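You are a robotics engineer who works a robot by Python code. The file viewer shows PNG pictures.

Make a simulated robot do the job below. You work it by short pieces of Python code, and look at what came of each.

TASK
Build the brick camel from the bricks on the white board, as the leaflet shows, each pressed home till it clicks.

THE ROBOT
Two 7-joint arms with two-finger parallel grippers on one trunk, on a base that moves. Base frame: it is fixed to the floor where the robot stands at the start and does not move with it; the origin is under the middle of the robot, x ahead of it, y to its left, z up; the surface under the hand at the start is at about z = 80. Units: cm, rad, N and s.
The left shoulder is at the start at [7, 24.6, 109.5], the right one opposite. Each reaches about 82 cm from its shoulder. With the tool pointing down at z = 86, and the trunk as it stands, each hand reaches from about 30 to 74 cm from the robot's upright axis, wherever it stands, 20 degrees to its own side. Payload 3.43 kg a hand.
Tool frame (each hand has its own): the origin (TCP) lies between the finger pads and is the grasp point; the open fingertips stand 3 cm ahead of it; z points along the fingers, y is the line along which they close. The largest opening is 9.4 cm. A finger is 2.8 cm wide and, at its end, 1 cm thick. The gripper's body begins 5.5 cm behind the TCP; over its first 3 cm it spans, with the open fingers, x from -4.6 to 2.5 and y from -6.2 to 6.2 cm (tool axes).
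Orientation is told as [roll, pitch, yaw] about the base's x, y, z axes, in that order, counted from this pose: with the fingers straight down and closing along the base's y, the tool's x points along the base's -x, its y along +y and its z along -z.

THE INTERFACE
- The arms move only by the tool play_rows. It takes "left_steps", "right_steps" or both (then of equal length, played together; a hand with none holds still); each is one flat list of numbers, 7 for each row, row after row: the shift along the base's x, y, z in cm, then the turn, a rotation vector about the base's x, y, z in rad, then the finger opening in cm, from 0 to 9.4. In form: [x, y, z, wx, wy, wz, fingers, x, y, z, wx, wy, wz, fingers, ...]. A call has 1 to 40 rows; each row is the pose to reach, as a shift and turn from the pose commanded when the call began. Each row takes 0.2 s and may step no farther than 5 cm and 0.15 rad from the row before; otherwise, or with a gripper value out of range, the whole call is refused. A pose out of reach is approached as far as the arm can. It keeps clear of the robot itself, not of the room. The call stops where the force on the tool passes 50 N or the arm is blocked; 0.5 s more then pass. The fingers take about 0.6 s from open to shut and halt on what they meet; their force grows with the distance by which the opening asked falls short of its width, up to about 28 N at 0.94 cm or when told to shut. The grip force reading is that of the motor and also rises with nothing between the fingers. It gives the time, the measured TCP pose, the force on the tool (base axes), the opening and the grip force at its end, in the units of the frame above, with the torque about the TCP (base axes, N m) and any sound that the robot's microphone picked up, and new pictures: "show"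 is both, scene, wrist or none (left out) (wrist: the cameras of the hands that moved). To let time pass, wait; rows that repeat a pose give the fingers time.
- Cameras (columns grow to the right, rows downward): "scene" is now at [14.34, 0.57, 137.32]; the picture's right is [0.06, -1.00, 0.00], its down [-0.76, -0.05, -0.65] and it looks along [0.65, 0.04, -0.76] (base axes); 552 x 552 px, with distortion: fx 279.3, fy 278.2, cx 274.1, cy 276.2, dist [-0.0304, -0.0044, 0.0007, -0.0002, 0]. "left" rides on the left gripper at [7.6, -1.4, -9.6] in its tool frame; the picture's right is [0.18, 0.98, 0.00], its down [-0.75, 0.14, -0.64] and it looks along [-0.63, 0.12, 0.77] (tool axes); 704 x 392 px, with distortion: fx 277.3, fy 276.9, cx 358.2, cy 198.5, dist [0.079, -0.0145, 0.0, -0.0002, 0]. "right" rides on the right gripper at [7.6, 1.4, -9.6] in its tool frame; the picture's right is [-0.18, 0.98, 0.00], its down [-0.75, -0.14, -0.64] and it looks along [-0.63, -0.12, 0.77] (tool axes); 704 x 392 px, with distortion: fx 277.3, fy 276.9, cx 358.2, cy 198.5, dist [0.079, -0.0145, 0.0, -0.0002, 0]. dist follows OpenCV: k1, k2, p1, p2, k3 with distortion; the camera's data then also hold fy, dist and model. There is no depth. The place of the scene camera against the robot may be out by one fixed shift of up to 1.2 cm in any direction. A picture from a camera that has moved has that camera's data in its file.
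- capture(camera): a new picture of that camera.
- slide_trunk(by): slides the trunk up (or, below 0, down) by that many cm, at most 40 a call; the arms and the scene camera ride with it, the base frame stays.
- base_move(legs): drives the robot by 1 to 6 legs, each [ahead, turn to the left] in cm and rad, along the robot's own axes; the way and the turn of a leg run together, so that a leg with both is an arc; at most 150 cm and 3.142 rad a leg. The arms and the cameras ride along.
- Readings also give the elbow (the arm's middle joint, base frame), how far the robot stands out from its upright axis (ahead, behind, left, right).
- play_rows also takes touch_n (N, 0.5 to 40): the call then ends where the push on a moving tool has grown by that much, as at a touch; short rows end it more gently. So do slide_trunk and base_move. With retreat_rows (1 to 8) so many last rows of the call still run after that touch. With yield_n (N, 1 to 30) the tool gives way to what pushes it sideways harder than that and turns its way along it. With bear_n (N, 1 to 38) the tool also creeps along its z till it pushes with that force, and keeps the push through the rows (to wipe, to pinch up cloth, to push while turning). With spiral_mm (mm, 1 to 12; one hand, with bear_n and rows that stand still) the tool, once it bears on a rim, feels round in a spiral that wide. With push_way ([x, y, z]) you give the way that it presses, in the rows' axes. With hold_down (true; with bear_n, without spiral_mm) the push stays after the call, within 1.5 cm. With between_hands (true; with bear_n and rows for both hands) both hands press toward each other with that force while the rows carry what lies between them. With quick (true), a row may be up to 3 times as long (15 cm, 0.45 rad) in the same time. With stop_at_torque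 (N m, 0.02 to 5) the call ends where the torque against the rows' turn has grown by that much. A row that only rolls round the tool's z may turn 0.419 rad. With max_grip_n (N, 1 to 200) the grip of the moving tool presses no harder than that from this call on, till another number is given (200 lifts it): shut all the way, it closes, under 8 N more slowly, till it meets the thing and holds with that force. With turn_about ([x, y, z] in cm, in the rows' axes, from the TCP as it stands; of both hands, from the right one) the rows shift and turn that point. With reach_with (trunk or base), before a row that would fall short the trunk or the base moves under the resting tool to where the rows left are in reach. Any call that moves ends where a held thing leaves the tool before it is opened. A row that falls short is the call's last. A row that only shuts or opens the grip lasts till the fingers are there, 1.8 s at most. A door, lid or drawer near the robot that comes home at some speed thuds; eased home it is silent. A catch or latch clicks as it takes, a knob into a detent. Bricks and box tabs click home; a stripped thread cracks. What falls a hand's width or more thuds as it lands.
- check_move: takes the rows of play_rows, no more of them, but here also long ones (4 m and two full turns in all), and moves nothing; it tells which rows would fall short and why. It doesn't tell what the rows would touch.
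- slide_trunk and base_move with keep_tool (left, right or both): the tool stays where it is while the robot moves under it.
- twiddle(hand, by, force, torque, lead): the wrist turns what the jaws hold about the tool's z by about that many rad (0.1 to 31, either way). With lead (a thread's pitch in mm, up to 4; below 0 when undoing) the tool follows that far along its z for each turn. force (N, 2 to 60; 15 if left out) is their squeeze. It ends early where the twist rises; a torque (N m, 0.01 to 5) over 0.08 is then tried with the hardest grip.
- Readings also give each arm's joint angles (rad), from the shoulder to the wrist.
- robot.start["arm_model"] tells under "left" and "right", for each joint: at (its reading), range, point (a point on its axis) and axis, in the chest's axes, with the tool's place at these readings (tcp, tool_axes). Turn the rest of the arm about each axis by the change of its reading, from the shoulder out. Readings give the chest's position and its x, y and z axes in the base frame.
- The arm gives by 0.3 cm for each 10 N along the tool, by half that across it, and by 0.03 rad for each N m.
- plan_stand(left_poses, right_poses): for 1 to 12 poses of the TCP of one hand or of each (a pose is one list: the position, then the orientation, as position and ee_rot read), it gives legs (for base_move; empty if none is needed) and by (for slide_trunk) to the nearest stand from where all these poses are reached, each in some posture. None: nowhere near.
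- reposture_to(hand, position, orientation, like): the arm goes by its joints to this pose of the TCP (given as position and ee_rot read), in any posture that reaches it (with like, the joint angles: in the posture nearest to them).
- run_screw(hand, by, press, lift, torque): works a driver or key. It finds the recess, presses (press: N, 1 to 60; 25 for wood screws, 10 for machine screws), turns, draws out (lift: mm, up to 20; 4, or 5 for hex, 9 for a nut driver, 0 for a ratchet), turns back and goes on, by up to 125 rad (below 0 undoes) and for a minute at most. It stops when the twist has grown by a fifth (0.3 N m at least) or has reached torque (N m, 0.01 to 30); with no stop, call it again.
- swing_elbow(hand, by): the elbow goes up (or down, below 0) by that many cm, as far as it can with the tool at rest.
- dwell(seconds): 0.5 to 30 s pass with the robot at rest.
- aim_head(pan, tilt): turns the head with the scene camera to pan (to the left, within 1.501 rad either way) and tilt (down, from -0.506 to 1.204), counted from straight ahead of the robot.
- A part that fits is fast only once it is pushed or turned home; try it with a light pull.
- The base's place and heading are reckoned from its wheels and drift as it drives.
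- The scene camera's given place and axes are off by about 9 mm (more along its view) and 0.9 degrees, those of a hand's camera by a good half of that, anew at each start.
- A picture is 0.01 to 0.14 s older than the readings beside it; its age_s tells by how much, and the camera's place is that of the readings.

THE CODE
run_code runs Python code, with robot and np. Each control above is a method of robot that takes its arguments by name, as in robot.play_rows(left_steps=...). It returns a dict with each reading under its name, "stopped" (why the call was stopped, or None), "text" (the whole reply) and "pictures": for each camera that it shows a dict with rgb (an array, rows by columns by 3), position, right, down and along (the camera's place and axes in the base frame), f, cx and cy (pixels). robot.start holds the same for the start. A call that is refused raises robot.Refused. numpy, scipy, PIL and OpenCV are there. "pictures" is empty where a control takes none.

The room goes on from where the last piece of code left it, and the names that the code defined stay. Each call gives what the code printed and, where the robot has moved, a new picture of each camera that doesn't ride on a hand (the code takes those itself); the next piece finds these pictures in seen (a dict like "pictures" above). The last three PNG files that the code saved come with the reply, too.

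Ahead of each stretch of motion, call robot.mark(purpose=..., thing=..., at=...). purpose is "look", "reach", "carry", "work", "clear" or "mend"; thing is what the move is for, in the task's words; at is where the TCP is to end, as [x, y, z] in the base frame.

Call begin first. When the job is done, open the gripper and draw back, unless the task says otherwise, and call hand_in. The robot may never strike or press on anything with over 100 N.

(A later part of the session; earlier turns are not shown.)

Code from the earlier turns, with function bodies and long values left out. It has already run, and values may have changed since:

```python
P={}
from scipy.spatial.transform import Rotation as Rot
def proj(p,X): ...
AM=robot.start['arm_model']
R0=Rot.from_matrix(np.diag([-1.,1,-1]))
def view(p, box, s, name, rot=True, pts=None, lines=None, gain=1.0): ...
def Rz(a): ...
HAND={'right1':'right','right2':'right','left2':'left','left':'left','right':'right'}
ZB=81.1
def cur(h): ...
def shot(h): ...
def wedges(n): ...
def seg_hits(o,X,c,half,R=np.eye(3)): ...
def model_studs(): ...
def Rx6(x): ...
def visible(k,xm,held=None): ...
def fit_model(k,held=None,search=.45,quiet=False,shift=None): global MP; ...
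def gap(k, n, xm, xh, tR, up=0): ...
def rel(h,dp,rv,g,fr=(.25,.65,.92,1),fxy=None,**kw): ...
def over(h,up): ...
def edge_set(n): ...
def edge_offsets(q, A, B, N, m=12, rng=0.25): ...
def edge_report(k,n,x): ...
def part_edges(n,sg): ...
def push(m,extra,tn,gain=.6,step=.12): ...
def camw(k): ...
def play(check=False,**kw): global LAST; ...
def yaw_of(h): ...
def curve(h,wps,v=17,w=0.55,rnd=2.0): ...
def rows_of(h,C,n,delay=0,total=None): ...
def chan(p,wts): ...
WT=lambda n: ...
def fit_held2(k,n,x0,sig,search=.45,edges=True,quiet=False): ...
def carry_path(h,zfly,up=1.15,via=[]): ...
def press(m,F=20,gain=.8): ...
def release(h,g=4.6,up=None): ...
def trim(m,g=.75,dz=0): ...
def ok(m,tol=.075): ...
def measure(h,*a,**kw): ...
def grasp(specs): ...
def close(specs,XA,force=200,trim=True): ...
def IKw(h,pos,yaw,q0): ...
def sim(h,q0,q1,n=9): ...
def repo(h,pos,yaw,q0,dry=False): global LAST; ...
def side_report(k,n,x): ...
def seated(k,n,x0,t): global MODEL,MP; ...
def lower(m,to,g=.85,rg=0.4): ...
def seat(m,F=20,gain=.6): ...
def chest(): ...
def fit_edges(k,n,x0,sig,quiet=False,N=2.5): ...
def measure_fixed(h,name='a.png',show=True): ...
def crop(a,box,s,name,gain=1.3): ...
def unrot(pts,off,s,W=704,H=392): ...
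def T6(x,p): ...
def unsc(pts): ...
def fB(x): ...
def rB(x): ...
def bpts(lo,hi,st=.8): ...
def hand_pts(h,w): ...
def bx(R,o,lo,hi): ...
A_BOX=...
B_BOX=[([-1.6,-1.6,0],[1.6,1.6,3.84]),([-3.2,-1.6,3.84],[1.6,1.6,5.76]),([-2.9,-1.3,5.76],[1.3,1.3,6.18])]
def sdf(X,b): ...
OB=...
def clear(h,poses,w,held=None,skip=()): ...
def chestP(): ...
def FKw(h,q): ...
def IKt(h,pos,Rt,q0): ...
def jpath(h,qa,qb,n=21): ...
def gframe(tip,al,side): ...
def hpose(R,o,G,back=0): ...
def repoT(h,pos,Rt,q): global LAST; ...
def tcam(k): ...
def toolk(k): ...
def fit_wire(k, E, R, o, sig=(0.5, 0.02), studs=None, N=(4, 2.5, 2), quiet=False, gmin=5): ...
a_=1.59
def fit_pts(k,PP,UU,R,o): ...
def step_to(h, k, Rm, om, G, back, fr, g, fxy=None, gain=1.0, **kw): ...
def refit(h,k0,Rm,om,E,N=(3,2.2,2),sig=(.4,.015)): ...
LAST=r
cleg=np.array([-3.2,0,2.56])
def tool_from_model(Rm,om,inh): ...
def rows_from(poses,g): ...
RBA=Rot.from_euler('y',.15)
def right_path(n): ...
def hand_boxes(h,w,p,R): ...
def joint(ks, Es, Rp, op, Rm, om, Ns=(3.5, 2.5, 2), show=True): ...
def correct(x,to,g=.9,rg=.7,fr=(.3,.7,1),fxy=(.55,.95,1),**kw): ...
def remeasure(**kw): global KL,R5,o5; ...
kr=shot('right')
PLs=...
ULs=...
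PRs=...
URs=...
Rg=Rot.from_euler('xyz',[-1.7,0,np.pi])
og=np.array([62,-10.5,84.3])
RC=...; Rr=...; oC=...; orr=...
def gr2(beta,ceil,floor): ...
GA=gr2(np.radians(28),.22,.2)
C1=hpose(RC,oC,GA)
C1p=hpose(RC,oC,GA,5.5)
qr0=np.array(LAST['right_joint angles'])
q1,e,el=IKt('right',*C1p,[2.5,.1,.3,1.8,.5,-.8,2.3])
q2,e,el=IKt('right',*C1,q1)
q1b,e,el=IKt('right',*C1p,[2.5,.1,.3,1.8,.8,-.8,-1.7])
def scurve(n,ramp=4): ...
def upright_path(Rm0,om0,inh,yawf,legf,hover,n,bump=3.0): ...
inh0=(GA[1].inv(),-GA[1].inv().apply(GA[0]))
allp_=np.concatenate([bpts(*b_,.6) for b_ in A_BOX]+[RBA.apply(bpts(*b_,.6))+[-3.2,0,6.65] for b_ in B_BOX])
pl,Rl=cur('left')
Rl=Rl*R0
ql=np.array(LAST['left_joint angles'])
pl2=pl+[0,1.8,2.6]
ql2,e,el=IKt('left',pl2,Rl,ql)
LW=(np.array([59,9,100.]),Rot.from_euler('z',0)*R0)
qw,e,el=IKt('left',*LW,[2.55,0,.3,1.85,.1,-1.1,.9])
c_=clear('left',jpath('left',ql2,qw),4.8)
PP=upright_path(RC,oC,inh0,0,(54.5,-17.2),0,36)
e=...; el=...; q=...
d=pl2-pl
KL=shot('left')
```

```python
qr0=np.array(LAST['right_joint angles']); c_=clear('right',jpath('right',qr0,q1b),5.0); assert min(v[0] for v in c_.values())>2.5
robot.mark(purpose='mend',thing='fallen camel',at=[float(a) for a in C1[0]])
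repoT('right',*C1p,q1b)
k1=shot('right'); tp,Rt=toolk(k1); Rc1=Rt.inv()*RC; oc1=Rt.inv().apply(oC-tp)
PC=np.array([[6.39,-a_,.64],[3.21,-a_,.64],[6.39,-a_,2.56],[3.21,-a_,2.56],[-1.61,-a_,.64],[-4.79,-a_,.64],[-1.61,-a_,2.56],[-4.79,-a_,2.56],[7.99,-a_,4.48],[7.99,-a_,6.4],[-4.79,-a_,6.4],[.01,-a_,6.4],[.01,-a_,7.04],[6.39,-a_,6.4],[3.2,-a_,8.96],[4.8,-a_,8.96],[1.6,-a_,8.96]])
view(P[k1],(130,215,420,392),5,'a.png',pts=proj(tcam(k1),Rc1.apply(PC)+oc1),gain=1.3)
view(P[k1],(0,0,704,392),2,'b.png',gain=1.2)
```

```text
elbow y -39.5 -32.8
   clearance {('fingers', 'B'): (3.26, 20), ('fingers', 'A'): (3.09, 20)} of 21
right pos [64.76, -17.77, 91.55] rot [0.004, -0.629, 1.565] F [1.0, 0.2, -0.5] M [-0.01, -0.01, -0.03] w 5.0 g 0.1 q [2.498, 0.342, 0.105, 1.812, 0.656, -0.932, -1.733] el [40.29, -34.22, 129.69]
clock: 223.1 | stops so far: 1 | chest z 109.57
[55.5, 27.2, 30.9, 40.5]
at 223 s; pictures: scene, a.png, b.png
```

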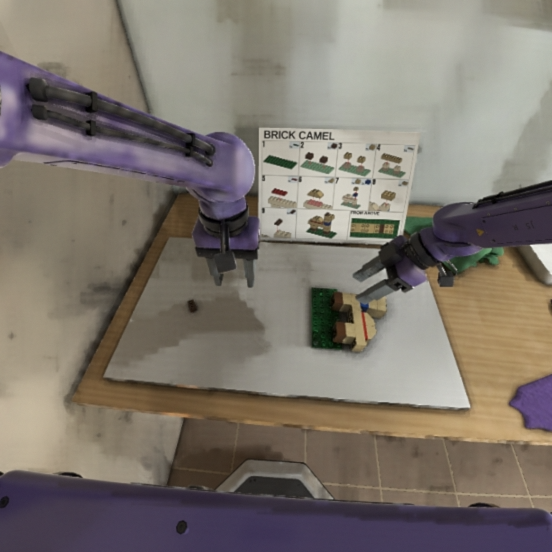

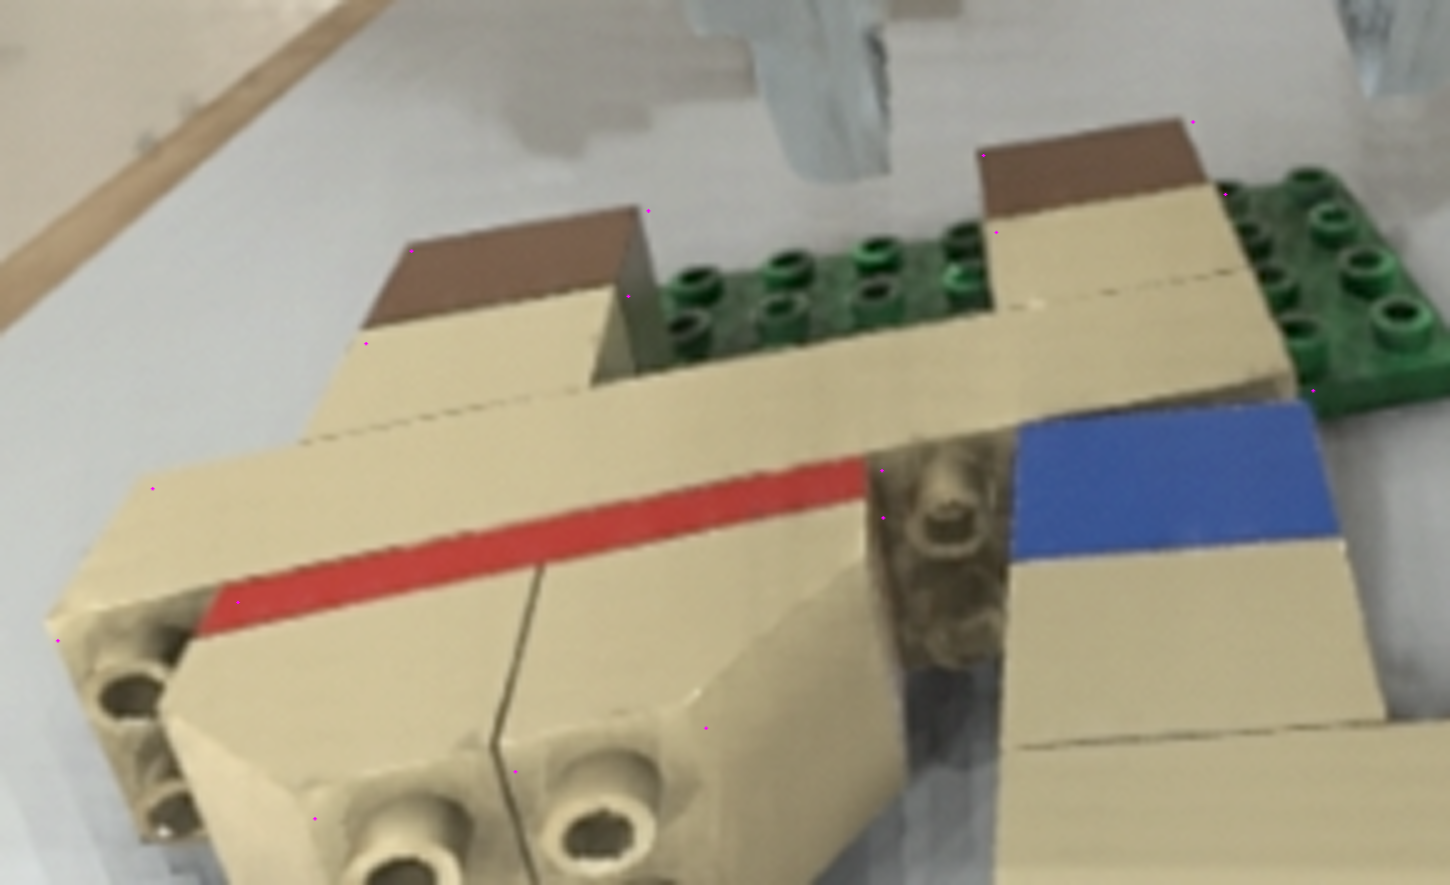

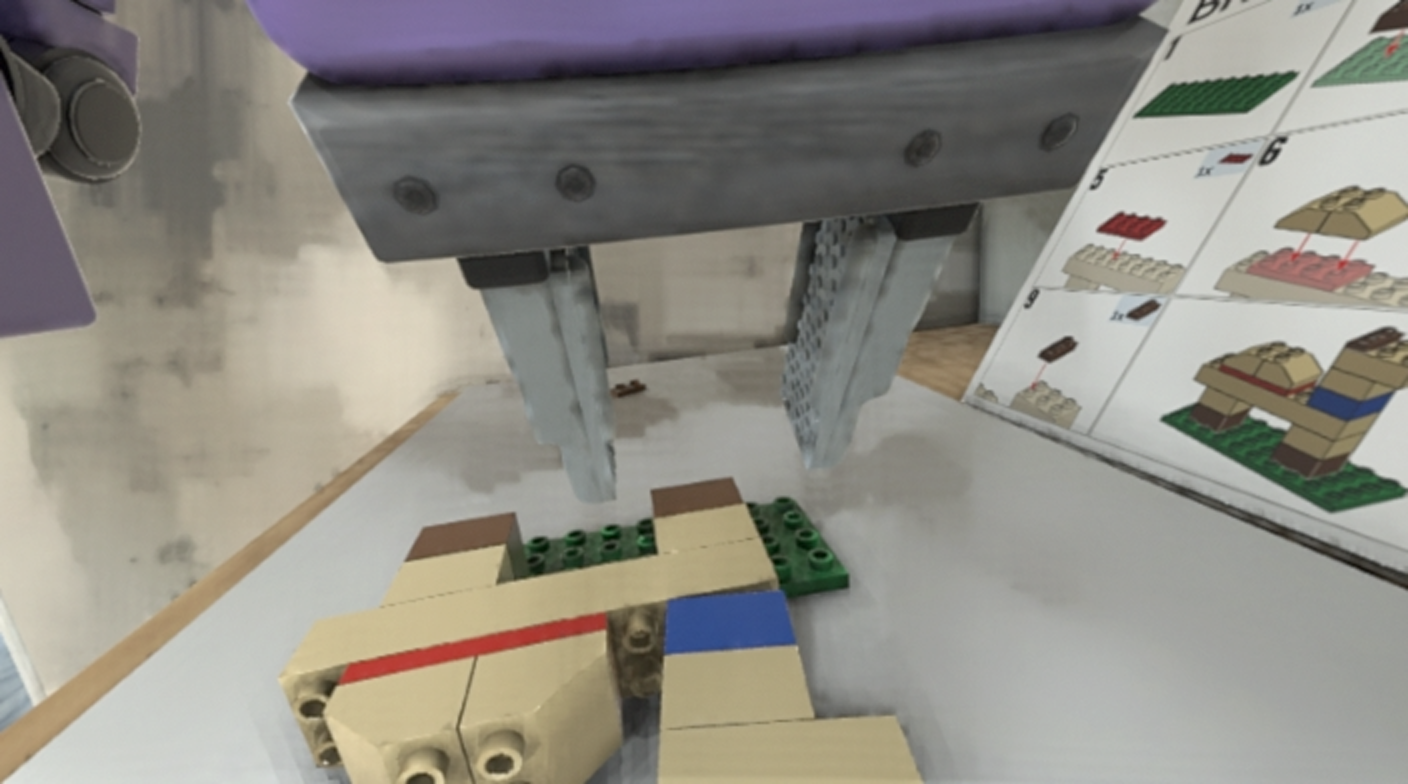

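```python
UC=unrot([[407,243],[639,205],[360,330],[613,285],[977,149],[1182,117],[985,221],[1214,184],[140,476],[45,620],[1294,367],[865,455],[866,497],[222,584],[495,745],[298,788],[686,703]],[130,215],5)
Rc1,oc1=fit_pts(k1,PC,UC,Rc1,oc1)
EC=[([-4.6,-a_,.64],[-1.8,-a_,.64]),([3.4,-a_,.64],[6.2,-a_,.64]),([-4.6,-a_,2.56],[-1.8,-a_,2.56]),([3.4,-a_,2.56],[6.2,-a_,2.56]),
    ([.2,-a_,4.48],[2.8,-a_,4.48]),([.3,-a_,6.4],[6.1,-a_,6.4]),([.3,-a_,7.04],[6.1,-a_,7.04]),([-4.79,-a_,.9],[-4.79,-a_,3.5]),([-4.79,-a_,3.5],[-4.79,-a_,6.2]),([-1.61,-a_,.9],[-1.61,-a_,4.2]),([6.39,-a_,.9],[6.39,-a_,4.2]),([7.99,-a_,4.7],[7.99,-a_,6.2]),([3.2,-a_,7.2],[3.2,-a_,8.8]),([3.21,-1.4,.64],[3.21,0,.64]),([3.21,-a_,2.8],[3.21,-a_,4.3])]
Rc1,oc1,pts=fit_wire(k1,EC,Rc1,oc1,N=(2.5,2)); print((Rt*Rc1).as_euler('xyz'),Rt.apply(oc1)+tp)
step_to('right',k1,Rc1,oc1,GA,2.0,(.15,.5,.85,1),4.8)
k2,Rc2,oc2,pts=refit('right',k1,Rc1,oc1,EC); print(hpose(Rc2,oc2,GA)[0],hpose(Rc2,oc2,GA)[1].as_rotvec(),(toolk(k2)[1]*Rc2).as_euler('xyz'))
view(P[k2],(110,170,440,392),4,'a.png',pts=pts,gain=1.3)
```

```text
pts rms 0.43 [ 0.6 -0.2 -0.1  0.2  0.6 -0.6 -1.  -0.2  0.7  0.1 -0.1  0.5  0.1 -0.2  0.2 -0.  -0.5  0.4 -0.  -0.1 -0.5 -1.1 -0.1  0.5  0.  -0.2 -0.4  0.3 -0.   0.2  0.5
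 -0.5  0.1  0.4]
wire 30 [ 0.015 -0.022  0.022 -0.     0.003  0.001] sd [0.006 0.012 0.018 0.002 0.002 0.002] res [ 0.3  0.3  0.  -0.1 -0.1 -0.1 -0.1 -0.3 -0.2 -0.2 -0.  -0.1  0.3  0.2 -0.5  0.1  0.1  0.1  0.5 -0.3  0.4  0.1  0.3  0.2  1.  -0.4 -0.1 -0.1 -0.2 -0.2]
[-1.696  0.004  3.13 ] [ 61.441 -10.311  84.389]
step [-0.21   0.09   3.438] [0.01  0.014 0.002]
   dev right [ 0.05  0.21 -0.05] [-1.  3.  3.]
right pos [64.69, -15.26, 88.85] rot [-0.004, -0.616, 1.564] F [0.4, -0.2, 0.8] M [0.0, 0.03, 0.03] w 4.8 g 0.0 q [2.426, 0.312, 0.157, 1.822, 0.649, -0.817, -1.773] el [41.93, -33.12, 128.52]
clock: 224.3 | right joints allow a turn about the tool's z of: [5.061, -2.269] | stops so far: 1 | chest z 109.57
wire 30 [ 0.098  0.08  -0.074 -0.005 -0.007 -0.005] sd [0.005 0.007 0.012 0.002 0.001 0.001] res [ 0.2  0.3  0.1  0.1 -0.2 -0.1 -0.2 -0.2 -0.1 -0.1 -0.  -0.2  0.2  0.3 -0.2  0.6  0.   0.   0.5 -0.8  0.5  0.1 -0.1  0.   0.1  0.1 -0.   0.1 -0.5 -0.7]
[0.044 0.001 1.923] [-0.008 -0.001 -0.001] [-1.701 -0.     3.138]
at 224 s; pictures: scene, a.png
```

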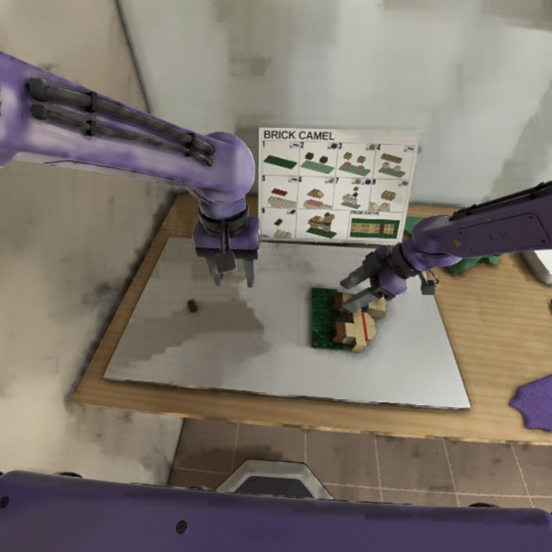

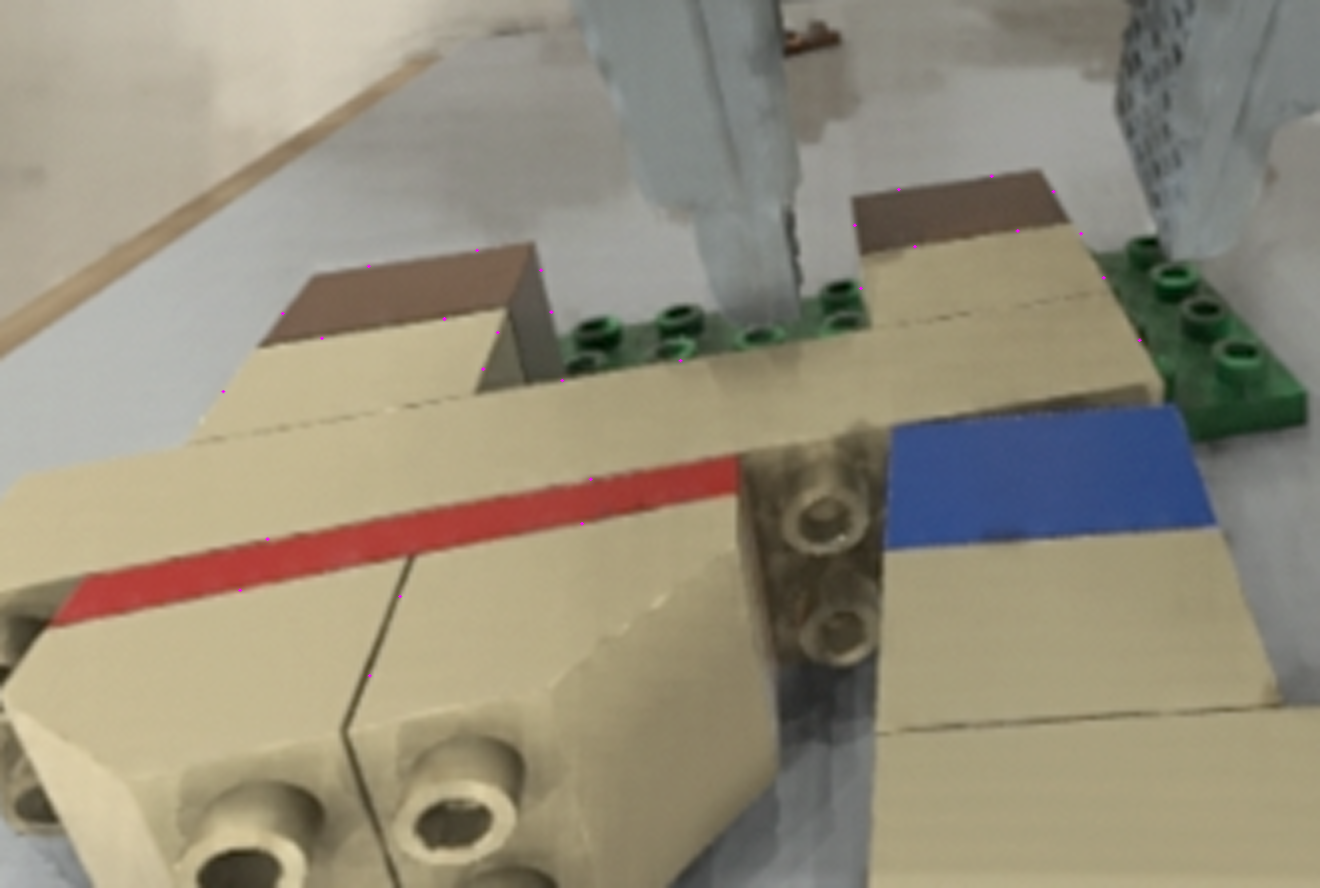

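```python
def margins(Rm,om):
    # finger's gap to the belly's edge and height of its lowest corner over the feet's soles
    C=Rm.inv().apply(np.array([[-1.4,s*2,3.2] for s in(1,-1)])-om); e=Rm.apply([[-1.,-1.6,4.48]])+om
    print('margins: belly',(e[0,0]-1.4).round(2),'floor',(C[:,2]-.64).round(2),'depth',(3.2-e[0,2]).round(2))
r=step_to('right',k2,Rc2,oc2,GA,0.03,(.2,.55,.85,1),4.8,touch_n=4)
k3,Rc3,oc3,pts=refit('right',k2,Rc2,oc2,EC); p=hpose(Rc3,oc3,GA)[0]; print(p); margins(Rc3,oc3)
if np.abs(p).max()<.15 and not r['stopped']:
    play(right_steps=[0,0,0,0,0,0,3.9,0,0,0,0,0,0,1.5],max_grip_n=20)
    k3,Rc3,oc3,pts=refit('right',k3,Rc3,oc3,EC); print(hpose(Rc3,oc3,GA)[0],hpose(Rc3,oc3,GA)[1].as_rotvec()); margins(Rc3,oc3)
view(P[k3],(90,150,440,392),4,'a.png',pts=pts,gain=1.3)
KL=shot('left'); view(P[KL],(470,200,704,392),5,'b.png',gain=1.1)
```

```text
step [0.044 0.001 1.893] [-0.008 -0.001 -0.001]
   dev right [-0.03  0.05 -0.08] [-2. -4. -3.]
right pos [64.64, -14.31, 87.24] rot [-0.005, -0.616, 1.565] F [-0.1, -0.1, -0.2] M [0.01, -0.02, -0.04] w 4.8 g 0.0 q [2.381, 0.291, 0.175, 1.813, 0.672, -0.777, -1.81] el [42.99, -32.6, 127.55]
clock: 225.6 | right joints allow a turn about the tool's z of: [5.061, -2.269] | stops so far: 1 | chest z 109.62
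wire 30 [-0.042 -0.066  0.075  0.003 -0.001 -0.001] sd [0.005 0.006 0.011 0.001 0.001 0.001] res [ 0.1  0.1  0.2  0.1 -0.1  0.1 -0.2 -0.1 -0.1 -0.2 -0.1 -0.2  0.2  0.4 -0.1 -0.  -0.   0.1  0.6 -0.6  0.6 -0.1  0.  -0.1  0.   0.1  0.   0.1 -0.6 -0.7]
[0.042 0.009 0.103]
margins: belly 0.27 floor [0.2  0.23] depth 1.99
   dev right [ 0.1  -0.05 -0.12] [-2. -3. -2.]
right pos [64.76, -14.39, 87.18] rot [-0.005, -0.616, 1.565] F [0.5, -0.3, 0.7] M [0.01, 0.02, 0.01] w 3.12 g 16.9 q [2.377, 0.291, 0.175, 1.81, 0.672, -0.777, -1.81] el [43.22, -32.41, 127.96]
clock: 227.8 | right joints allow a turn about the tool's z of: [5.061, -2.269] | stops so far: 1 | chest z 109.61
wire 30 [-0.154 -0.005  0.009 -0.001  0.005  0.001] sd [0.005 0.006 0.013 0.001 0.001 0.001] res [-0.   0.1  0.1  0.2  0.1  0.2 -0.2 -0.2 -0.2 -0.2 -0.1 -0.1  0.4  0.3 -0.2 -1.3  0.5  0.   0.6  0.   0.6 -0.1  0.  -0.   0.1  0.1  0.   0.1 -0.6 -0.6]
[ 0.008 -0.012  0.066] [-0.006 -0.001  0.001]
margins: belly 0.23 floor [0.22 0.23] depth 2.02
at 228 s; pictures: scene, a.png, b.png
```

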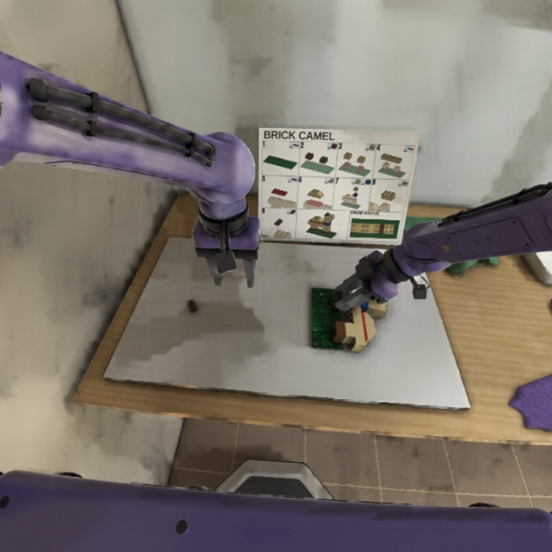

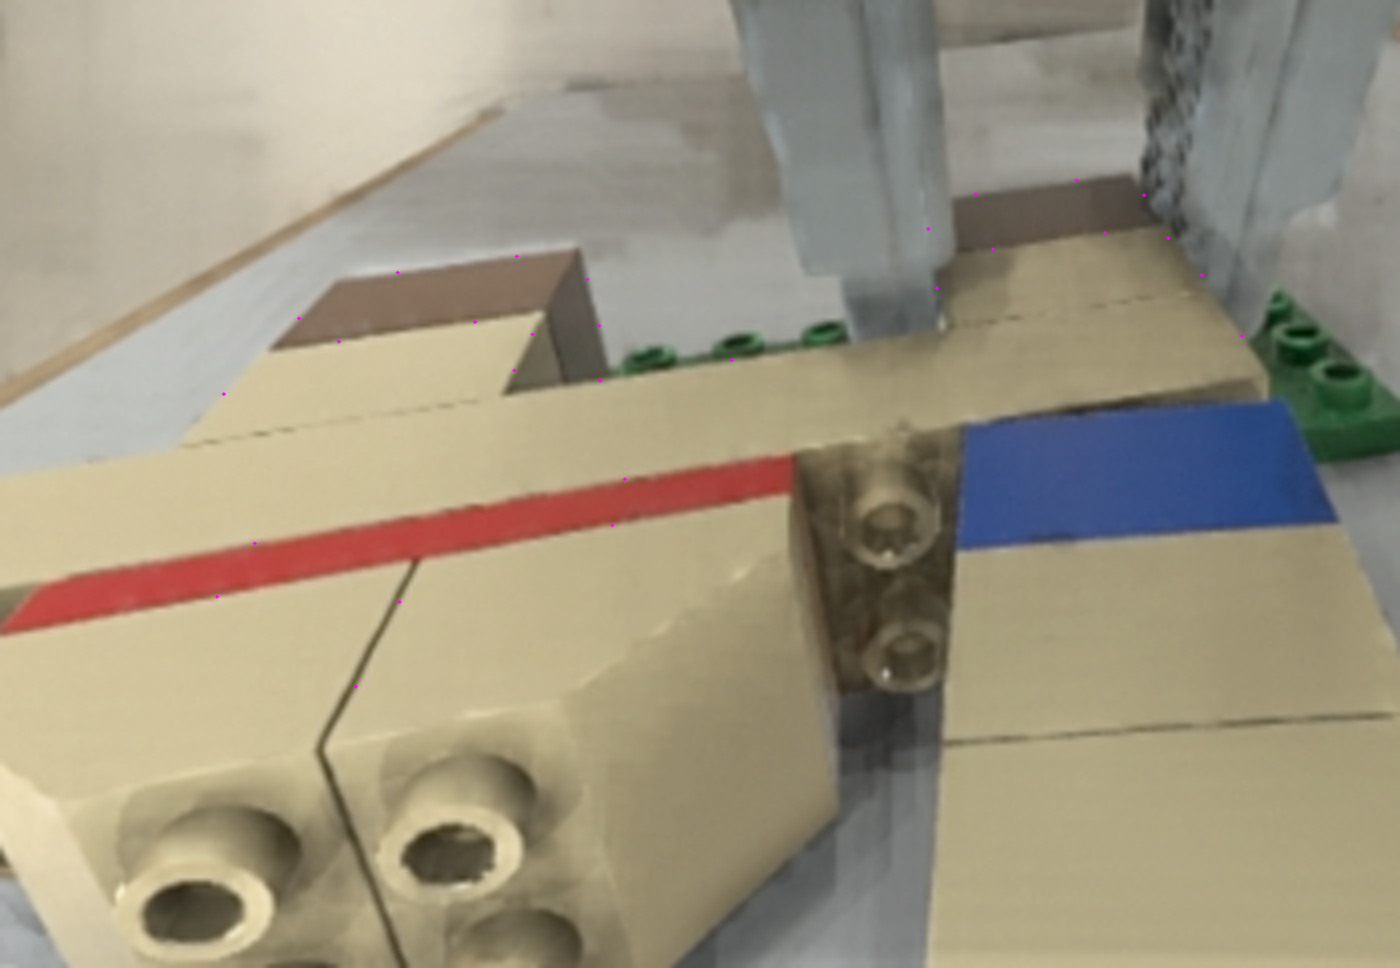

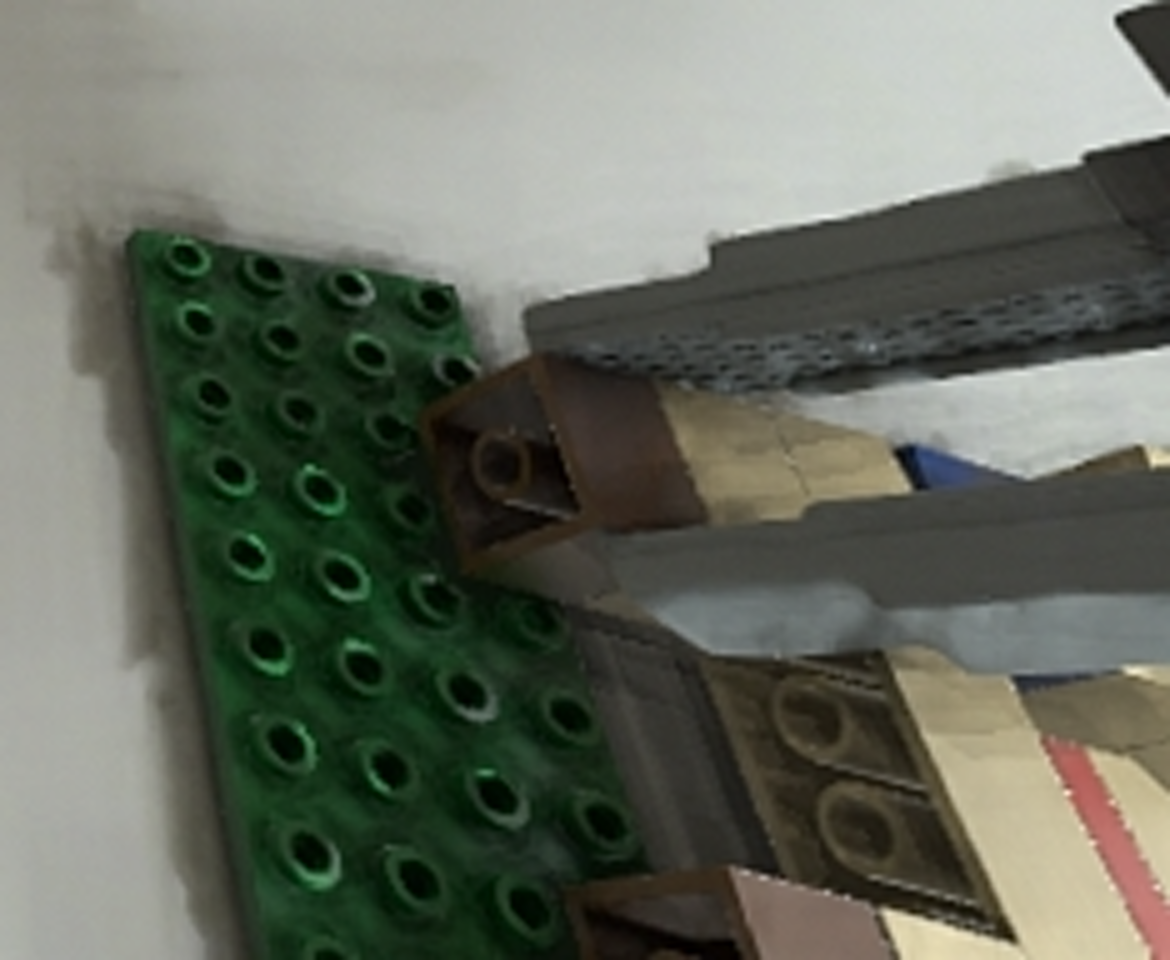

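```python
robot.mark(purpose='mend',thing='fallen camel',at=[58.0,-22.5,86.0])
r=play(right_steps=[float(a) for z in(.15,.6,1.4,2.2,2.7) for a in [0,0,z,0,0,0,1.5]])
k4=shot('right'); Rc4,oc4,pts=fit_wire(k4,EC,Rc3,oc3,sig=(.3,.03),N=(3,2.2,2)); margins(Rc4,oc4); dR=(Rc4*Rc3.inv()).magnitude(); print('slip',dR)
assert dR<.03
tp,Rt=toolk(k4); Rm0=Rt*Rc4; om0=Rt.apply(oc4)+tp; INH=(Rc4,oc4); e0=Rm0.as_euler('xyz'); e0[2]%=2*np.pi; c0=Rm0.apply(cleg)+om0; c1=np.array([58,-19,ZB+1.92+1.7])
PP=[]
for s in scurve(36):
    Rm=Rot.from_euler('xyz',e0*(1-s)); c=c0+(c1-c0)*s+[0,0,1.9*np.sin(np.pi*s**1.4)]+np.array([-1.5,-4,0])*np.sin(np.pi*s)
    PP.append(tool_from_model(Rm,c-Rm.apply(cleg),INH))
c_=clear('right',PP,3.1,Rc4.apply(allp_)+oc4,skip=('A','B')); assert min(v[0] for v in c_.values())>1.2
q=np.array(LAST['right_joint angles'])
for i,(p,R) in enumerate(PP):
    q,e,el=IKt('right',p,R,q)
    if i%6==0: print('  ',i,p.round(1),q.round(2),round(e,3),el.round(1))
r=play(check=True,right_steps=rows_from(PP,1.5))
k5=shot('right'); Rc5,oc5,pts=fit_wire(k5,EC,Rc4,oc4,sig=(.3,.03),N=(3,2.2,2)); margins(Rc5,oc5)
tp,Rt=toolk(k5); print((Rt*Rc5).as_euler('xyz'),Rt.apply(Rc5.apply([[-3.2,0,.64],[4.8,0,.64]])+oc5)+tp,ZB)
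view(P[k5],(0,100,704,392),2,'a.png',pts=pts,gain=1.3)
KL=shot('left'); view(P[KL],(420,120,704,392),4,'b.png',gain=1.1)
```

```text
dev right [0.05 0.04 0.02] [-0. -3. -3.]
right pos [64.74, -14.32, 89.99] rot [-0.006, -0.617, 1.564] F [-0.5, 0.4, 0.4] M [0.02, -0.05, 0.0] w 3.12 g 17.0 q [2.45, 0.288, 0.168, 1.827, 0.668, -0.824, -1.747] el [41.84, -32.48, 129.24]
clock: 229.2 | right joints allow a turn about the tool's z of: [4.887, -2.269] | stops so far: 1 | chest z 109.61
wire 30 [-0.    -0.005  0.01  -0.001 -0.001 -0.001] sd [0.007 0.007 0.014 0.002 0.001 0.001] res [-0.1  0.1  0.2  0.3  0.  -0.  -0.1 -0.1  0.4 -0.2 -0.3 -0.2  0.3  0.3 -0.3 -1.2  0.2  0.   0.7 -0.1  0.8 -0.9  0.  -0.   0.1  0.1  0.2  0.2 -0.5 -0.4]
margins: belly 0.23 floor [0.21 0.22] depth 2.03
slip 0.0012566091928045147
   clearance {('held', 'board'): (1.7, 36), ('held', 'plate'): (2.12, 28), ('fingers', 'board'): (1.91, 36), ('body', 'board'): (2.87, 36)} of 37
   0 [ 64.6 -14.3  90.1] [ 2.45  0.29  0.17  1.82  0.67 -0.83 -1.74] 0.0 [ 41.6 -32.2 129.2]
   6 [ 62.9 -15.9  90.5] [ 2.63  0.03  0.08  2.02  0.75 -0.59 -1.46] 0.0 [ 38.1 -25.3 133.5]
   12 [ 61.6 -17.9  91. ] [ 2.69 -0.35 -0.01  1.98  0.77 -0.8  -0.64] 0.0 [ 36.  -14.6 132.8]
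   18 [ 61.3 -19.9  91. ] [ 2.52 -0.34 -0.11  1.76  0.75 -1.24  0.16] 0.0 [ 39.7 -15.3 130.3]
   24 [ 60.9 -21.7  90.1] [ 2.35 -0.14 -0.19  1.6   0.96 -1.58  0.7 ] 0.0 [ 44.  -21.  127.7]
   30 [ 59.5 -22.6  88.1] [ 2.29  0.13 -0.21  1.67  1.2  -1.59  0.92] 0.0 [ 45.  -28.8 126.2]
   36 [ 58.  -22.4  86.1] [ 2.28  0.33 -0.22  1.86  1.42 -1.45  0.8 ] 0.0 [ 44.  -34.6 125.1]
   dev right [ 0.03 -0.05  0.15] [1. 1. 0.]
right pos [58.13, -22.55, 86.12] rot [-0.005, 1.085, -1.571] F [0.0, -0.9, -1.0] M [-0.02, 0.02, -0.01] w 3.12 g 16.6 q [2.316, 0.464, -0.161, 1.878, 1.251, -1.326, 0.82] el [42.6, -37.69, 124.88]
clock: 236.9 | right joints allow a turn about the tool's z of: [2.094, -4.538] | stops so far: 1 | chest z 109.57
wire 27 [-0.002  0.005 -0.014 -0.003  0.003  0.   ] sd [0.008 0.008 0.016 0.002 0.002 0.001] res [ 0.1  0.   0.2  0.1  0.2 -0.   0.  -0.2 -0.1 -0.4 -0.2  0.2  0.2  0.7  0.4  0.1 -0.5 -0.   0.7 -0.1  0.  -0.3  0.   0.2  1.6 -0.5 -0.6]
margins: belly 0.23 floor [0.22 0.22] depth 2.02
[-0.002  0.001 -0.006] [[ 58.038 -18.983  83.211]
 [ 66.038 -19.028  83.206]] 81.46070274839819
at 237 s; pictures: scene, a.png, b.png
```

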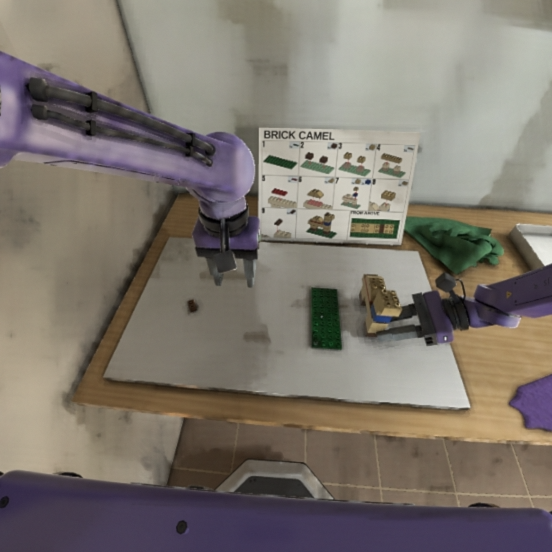

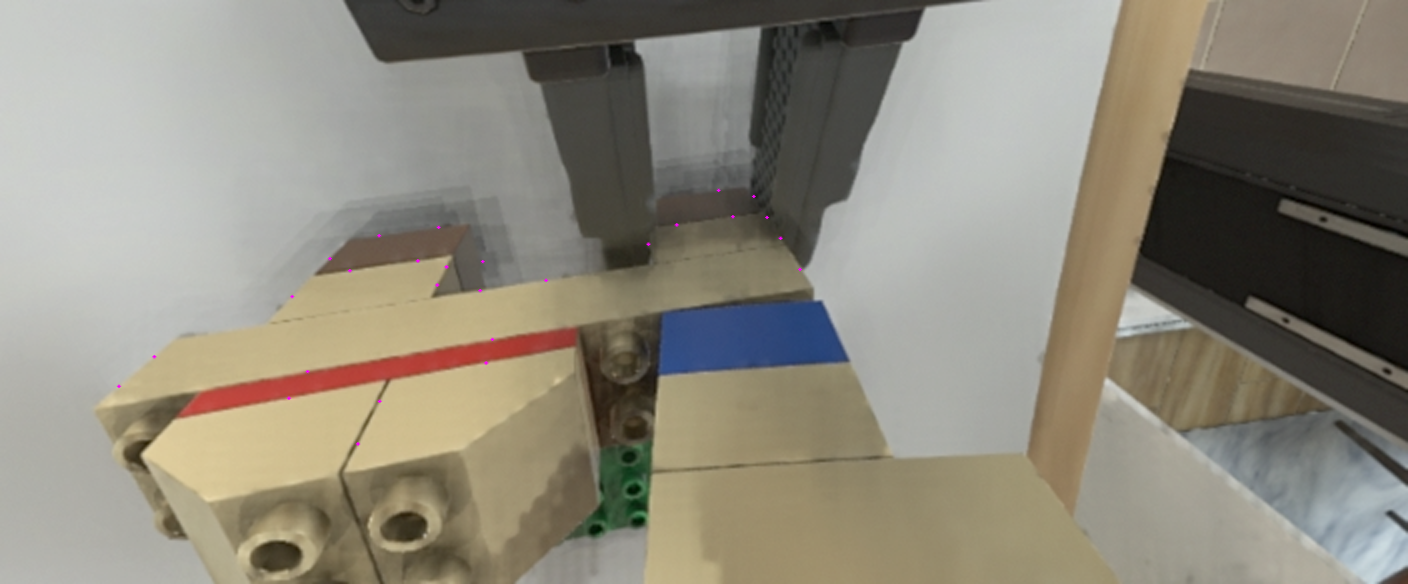

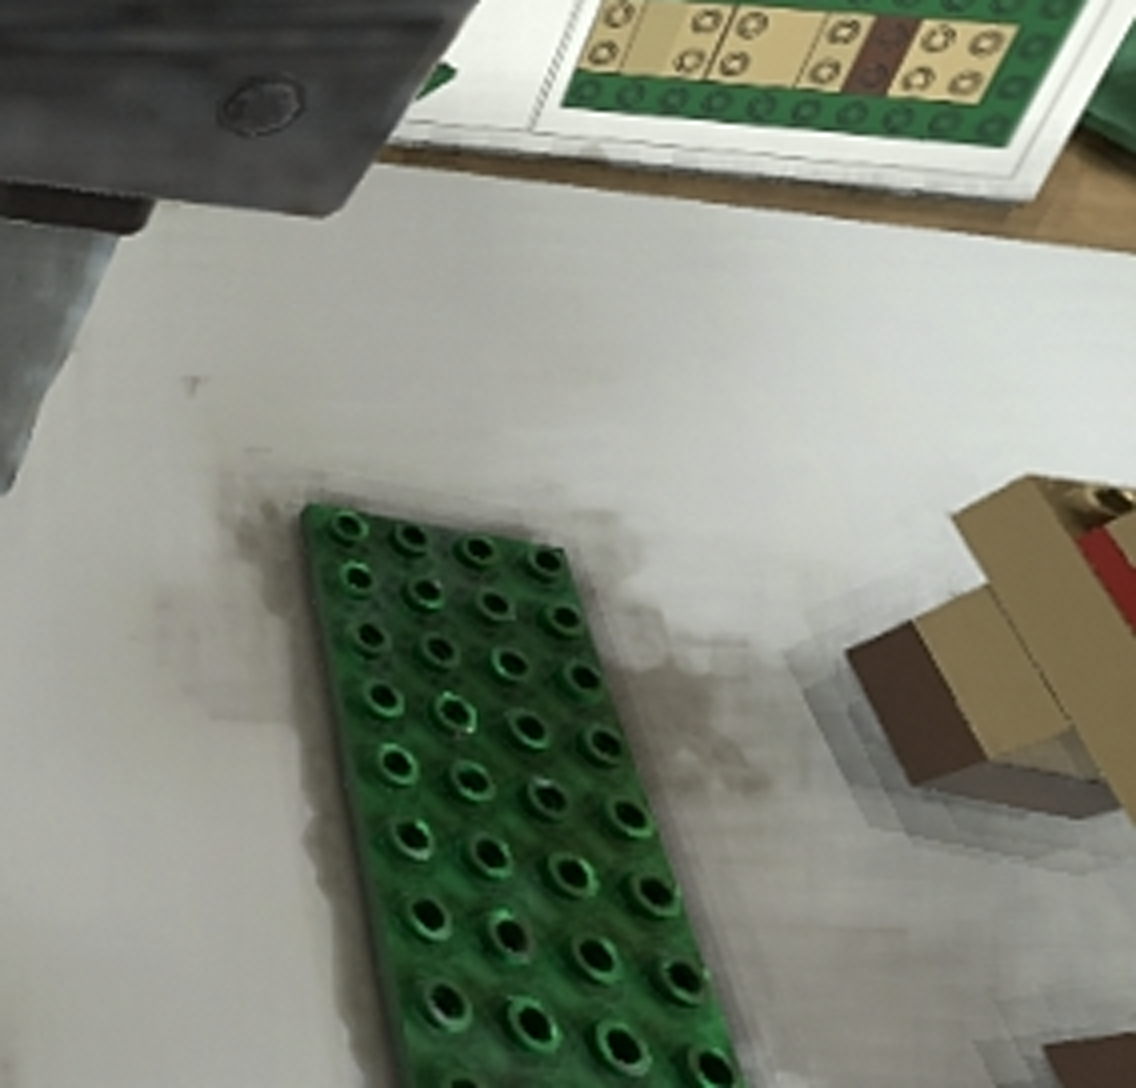

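```python
robot.mark(purpose='mend',thing='fallen camel',at=[float(a) for a in cur('right')[0]-[0,0,1.75]])
r=play(right_steps=[float(a) for z in(.25,.7,1.1,1.35,1.48,1.58,1.67,1.76,1.85,1.94,2.03,2.12) for a in [0,0,-z,0,0,0,1.5]],touch_n=2.0)
print(r['stopped'])
k6=shot('right'); Rc6,oc6,pts=fit_wire(k6,EC,Rc5,oc5,sig=(.3,.03),N=(3,2.2,2)); margins(Rc6,oc6)
tp,Rt=toolk(k6); print((Rt*Rc6).as_euler('xyz'),Rt.apply(Rc6.apply([[-3.2,0,.64],[4.8,0,.64]])+oc6)+tp,ZB)
view(P[k6],(100,130,450,330),4,'a.png',pts=pts,gain=1.3)
KL=shot('left'); view(P[KL],(560,220,704,392),7,'b.png',gain=1.1)
```

```text
right pos [58.0, -22.63, 84.33] rot [0.002, 1.083, -1.565] F [-0.5, 0.2, 0.7] M [-0.01, -0.05, 0.02] w 3.12 g 17.1 q [2.258, 0.463, -0.15, 1.852, 1.272, -1.326, 0.784] el [43.48, -37.79, 123.49]
clock: 239.2 | right joints allow a turn about the tool's z of: [2.094, -4.538] | stops so far: 1 | stopped in row 9 (right hand): the force on the tool changed by as much as was asked; the commanded pose now lies on the row's line, as far along as the tool got | chest z 109.44
stopped in row 9 (right hand): the force on the tool changed by as much as was asked; the commanded pose now lies on the row's line, as far along as the tool got
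wire 27 [-0.002 -0.01   0.019  0.    -0.003  0.   ] sd [0.008 0.007 0.014 0.002 0.002 0.001] res [ 0.5 -0.1 -0.6  0.2  0.3  0.1  0.  -0.1 -0.1 -0.3 -0.3  0.2  0.2  0.4 -0.   0.2 -0.3  0.7 -0.   0.2 -0.   0.1  0.1  0.8 -0.3 -0.7 -0.5]
margins: belly 0.23 floor [0.21 0.22] depth 2.03
[ 0.    -0.004 -0.005] [[ 58.043 -19.146  81.61 ]
 [ 66.043 -19.189  81.643]] 81.46070274839819
at 239 s; pictures: scene, a.png, b.png
```

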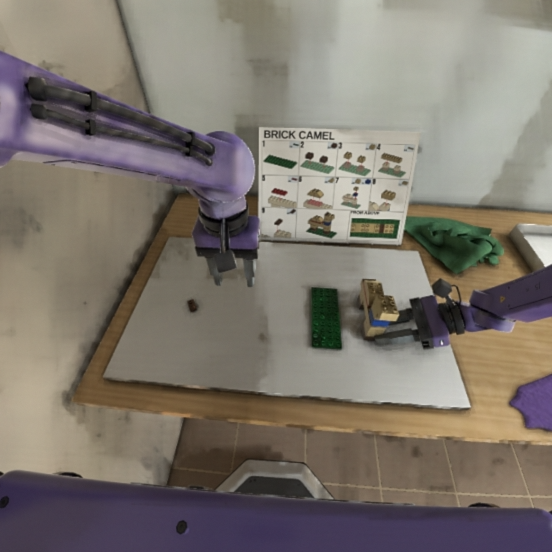

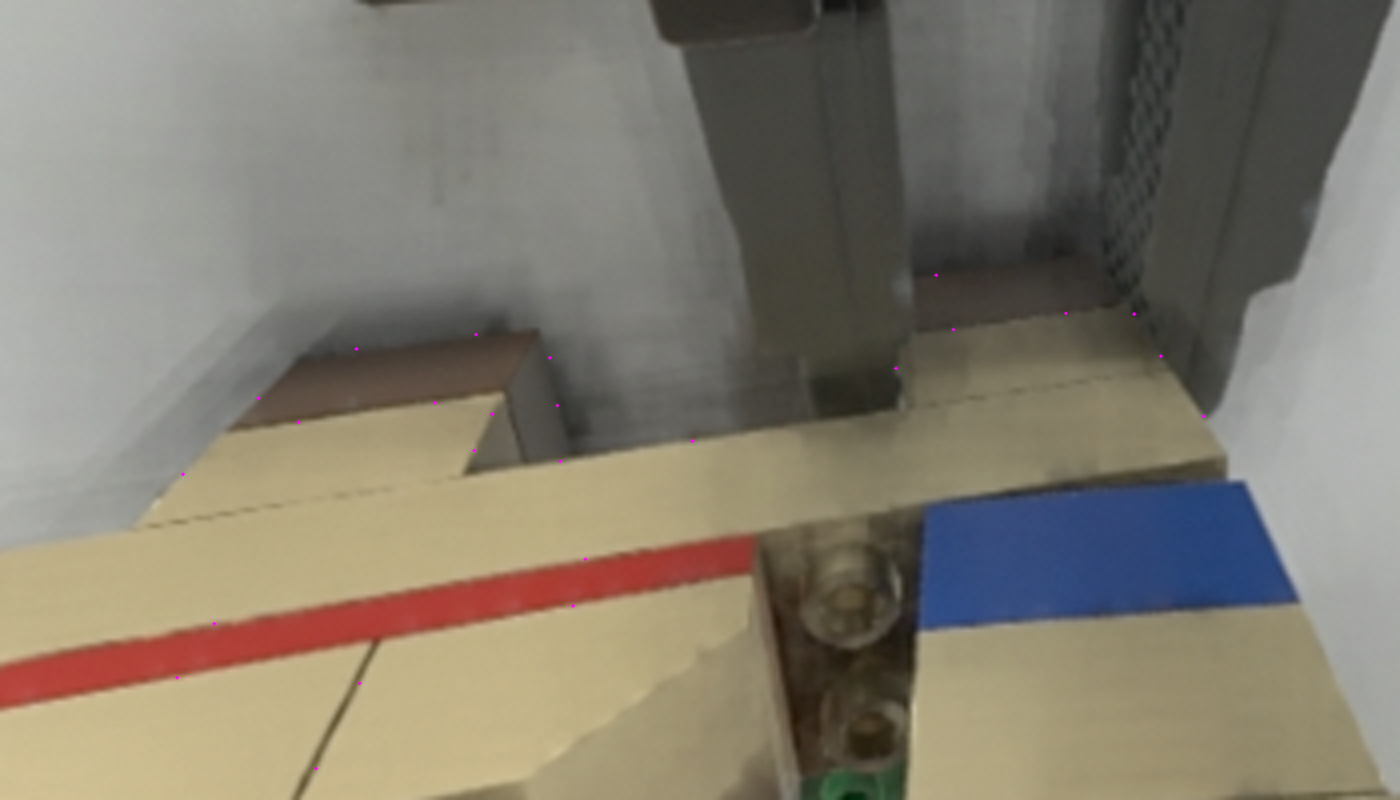

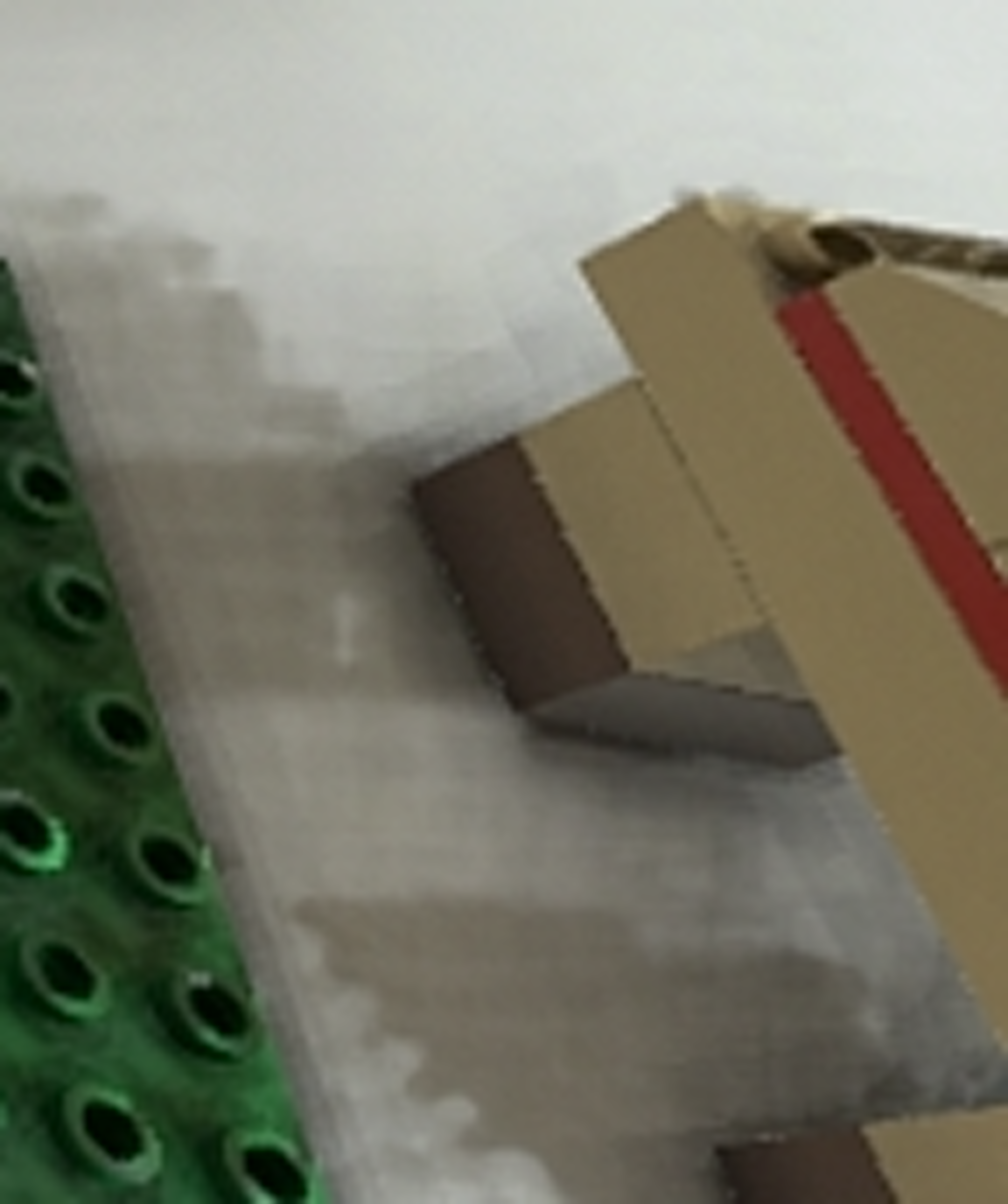

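```python
r=play(right_steps=[0,0,-.1,0,0,0,1.5]*3); print(r['right_mean force'])
k6=shot('right'); Rc6,oc6,pts=fit_wire(k6,EC,Rc6,oc6,sig=(.3,.03),N=(2.5,2)); margins(Rc6,oc6)
tp,Rt=toolk(k6); print((Rt*Rc6).as_euler('xyz'),Rt.apply(Rc6.apply([[-3.2,0,.64],[4.8,0,.64]])+oc6)+tp)
```

```text
dev right [-0.01  0.    0.08] [ 4. -1. -3.]
right pos [57.99, -22.63, 84.31] rot [0.004, 1.087, -1.566] F [-0.1, 0.4, 4.0] M [0.04, -0.08, 0.02] w 3.12 g 17.1 q [2.255, 0.464, -0.15, 1.85, 1.272, -1.326, 0.782] el [43.52, -37.75, 123.87]
clock: 239.9 | right joints allow a turn about the tool's z of: [2.269, -4.538] | stops so far: 1 | chest z 109.45
[-0.52, 0.16, 2.91]
wire 29 [-0.002 -0.001  0.008  0.    -0.    -0.   ] sd [0.007 0.007 0.013 0.002 0.002 0.001] res [ 0.6  0.4 -0.1 -0.7  0.2  0.3  0.1  0.  -0.1 -0.1 -0.2 -0.3  0.2  0.2  0.3  0.3 -0.   0.2 -0.5  0.7  0.   0.1 -0.   0.   0.1  0.6 -0.4 -0.7 -0.6]
margins: belly 0.24 floor [0.2  0.21] depth 2.04
[ 0.002 -0.006 -0.005] [[ 58.041 -19.145  81.598]
 [ 66.041 -19.187  81.645]]
at 240 s; pictures: scene
```

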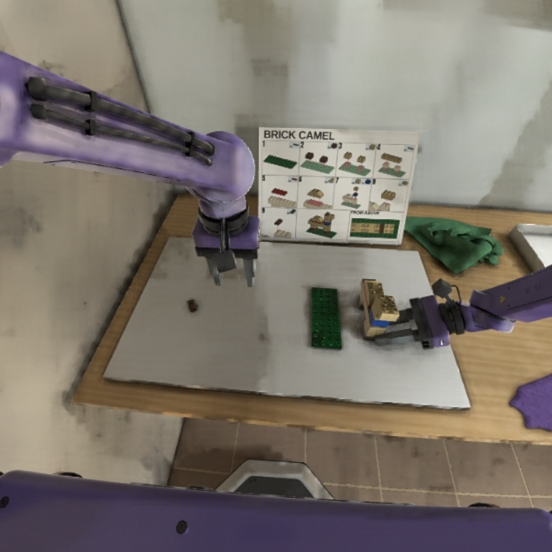

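```python
r=play(right_steps=[0,0,0.03,0,0,0,3.6, 0,0,0.03,0,0,0,4.8])
k7=shot('right'); Rc7,oc7,pts=fit_wire(k7,EC,Rc6,oc6,sig=(.3,.03),N=(3,2.2,2)); margins(Rc7,oc7)
tp,Rt=toolk(k7); print((Rt*Rc7).as_euler('xyz'),Rt.apply(Rc7.apply([[-3.2,0,.64],[4.8,0,.64]])+oc7)+tp)
view(P[k7],(50,130,500,392),3,'a.png',pts=pts,gain=1.3)
```

```text
dev right [ 0.09 -0.04  0.12] [ 1. -0.  0.]
right pos [58.09, -22.67, 84.38] rot [0.003, 1.084, -1.564] F [-0.1, 0.3, -0.4] M [-0.02, 0.02, 0.01] w 4.81 g 0.0 q [2.255, 0.464, -0.15, 1.85, 1.271, -1.326, 0.782] el [43.52, -37.75, 123.87]
clock: 241.3 | right joints allow a turn about the tool's z of: [2.269, -4.538] | stops so far: 1 | chest z 109.44
wire 29 [-0.01   0.064  0.046 -0.015  0.     0.001] sd [0.007 0.007 0.013 0.002 0.002 0.001] res [-1.  -0.  -0.9  0.4  0.4  0.   0.1  0.1 -0.1 -0.3 -0.2  0.1  0.2  0.4  0.1  0.1  0.7 -0.4 -1.1  0.8  0.1  0.  -0.2  0.1  0.1  1.   0.  -0.5 -0.6]
margins: belly 0.32 floor [0.16 0.17] depth 1.99
[-0.017 -0.005 -0.003] [[ 58.085 -19.108  81.502]
 [ 66.085 -19.128  81.545]]
at 241 s; pictures: scene, a.png
```

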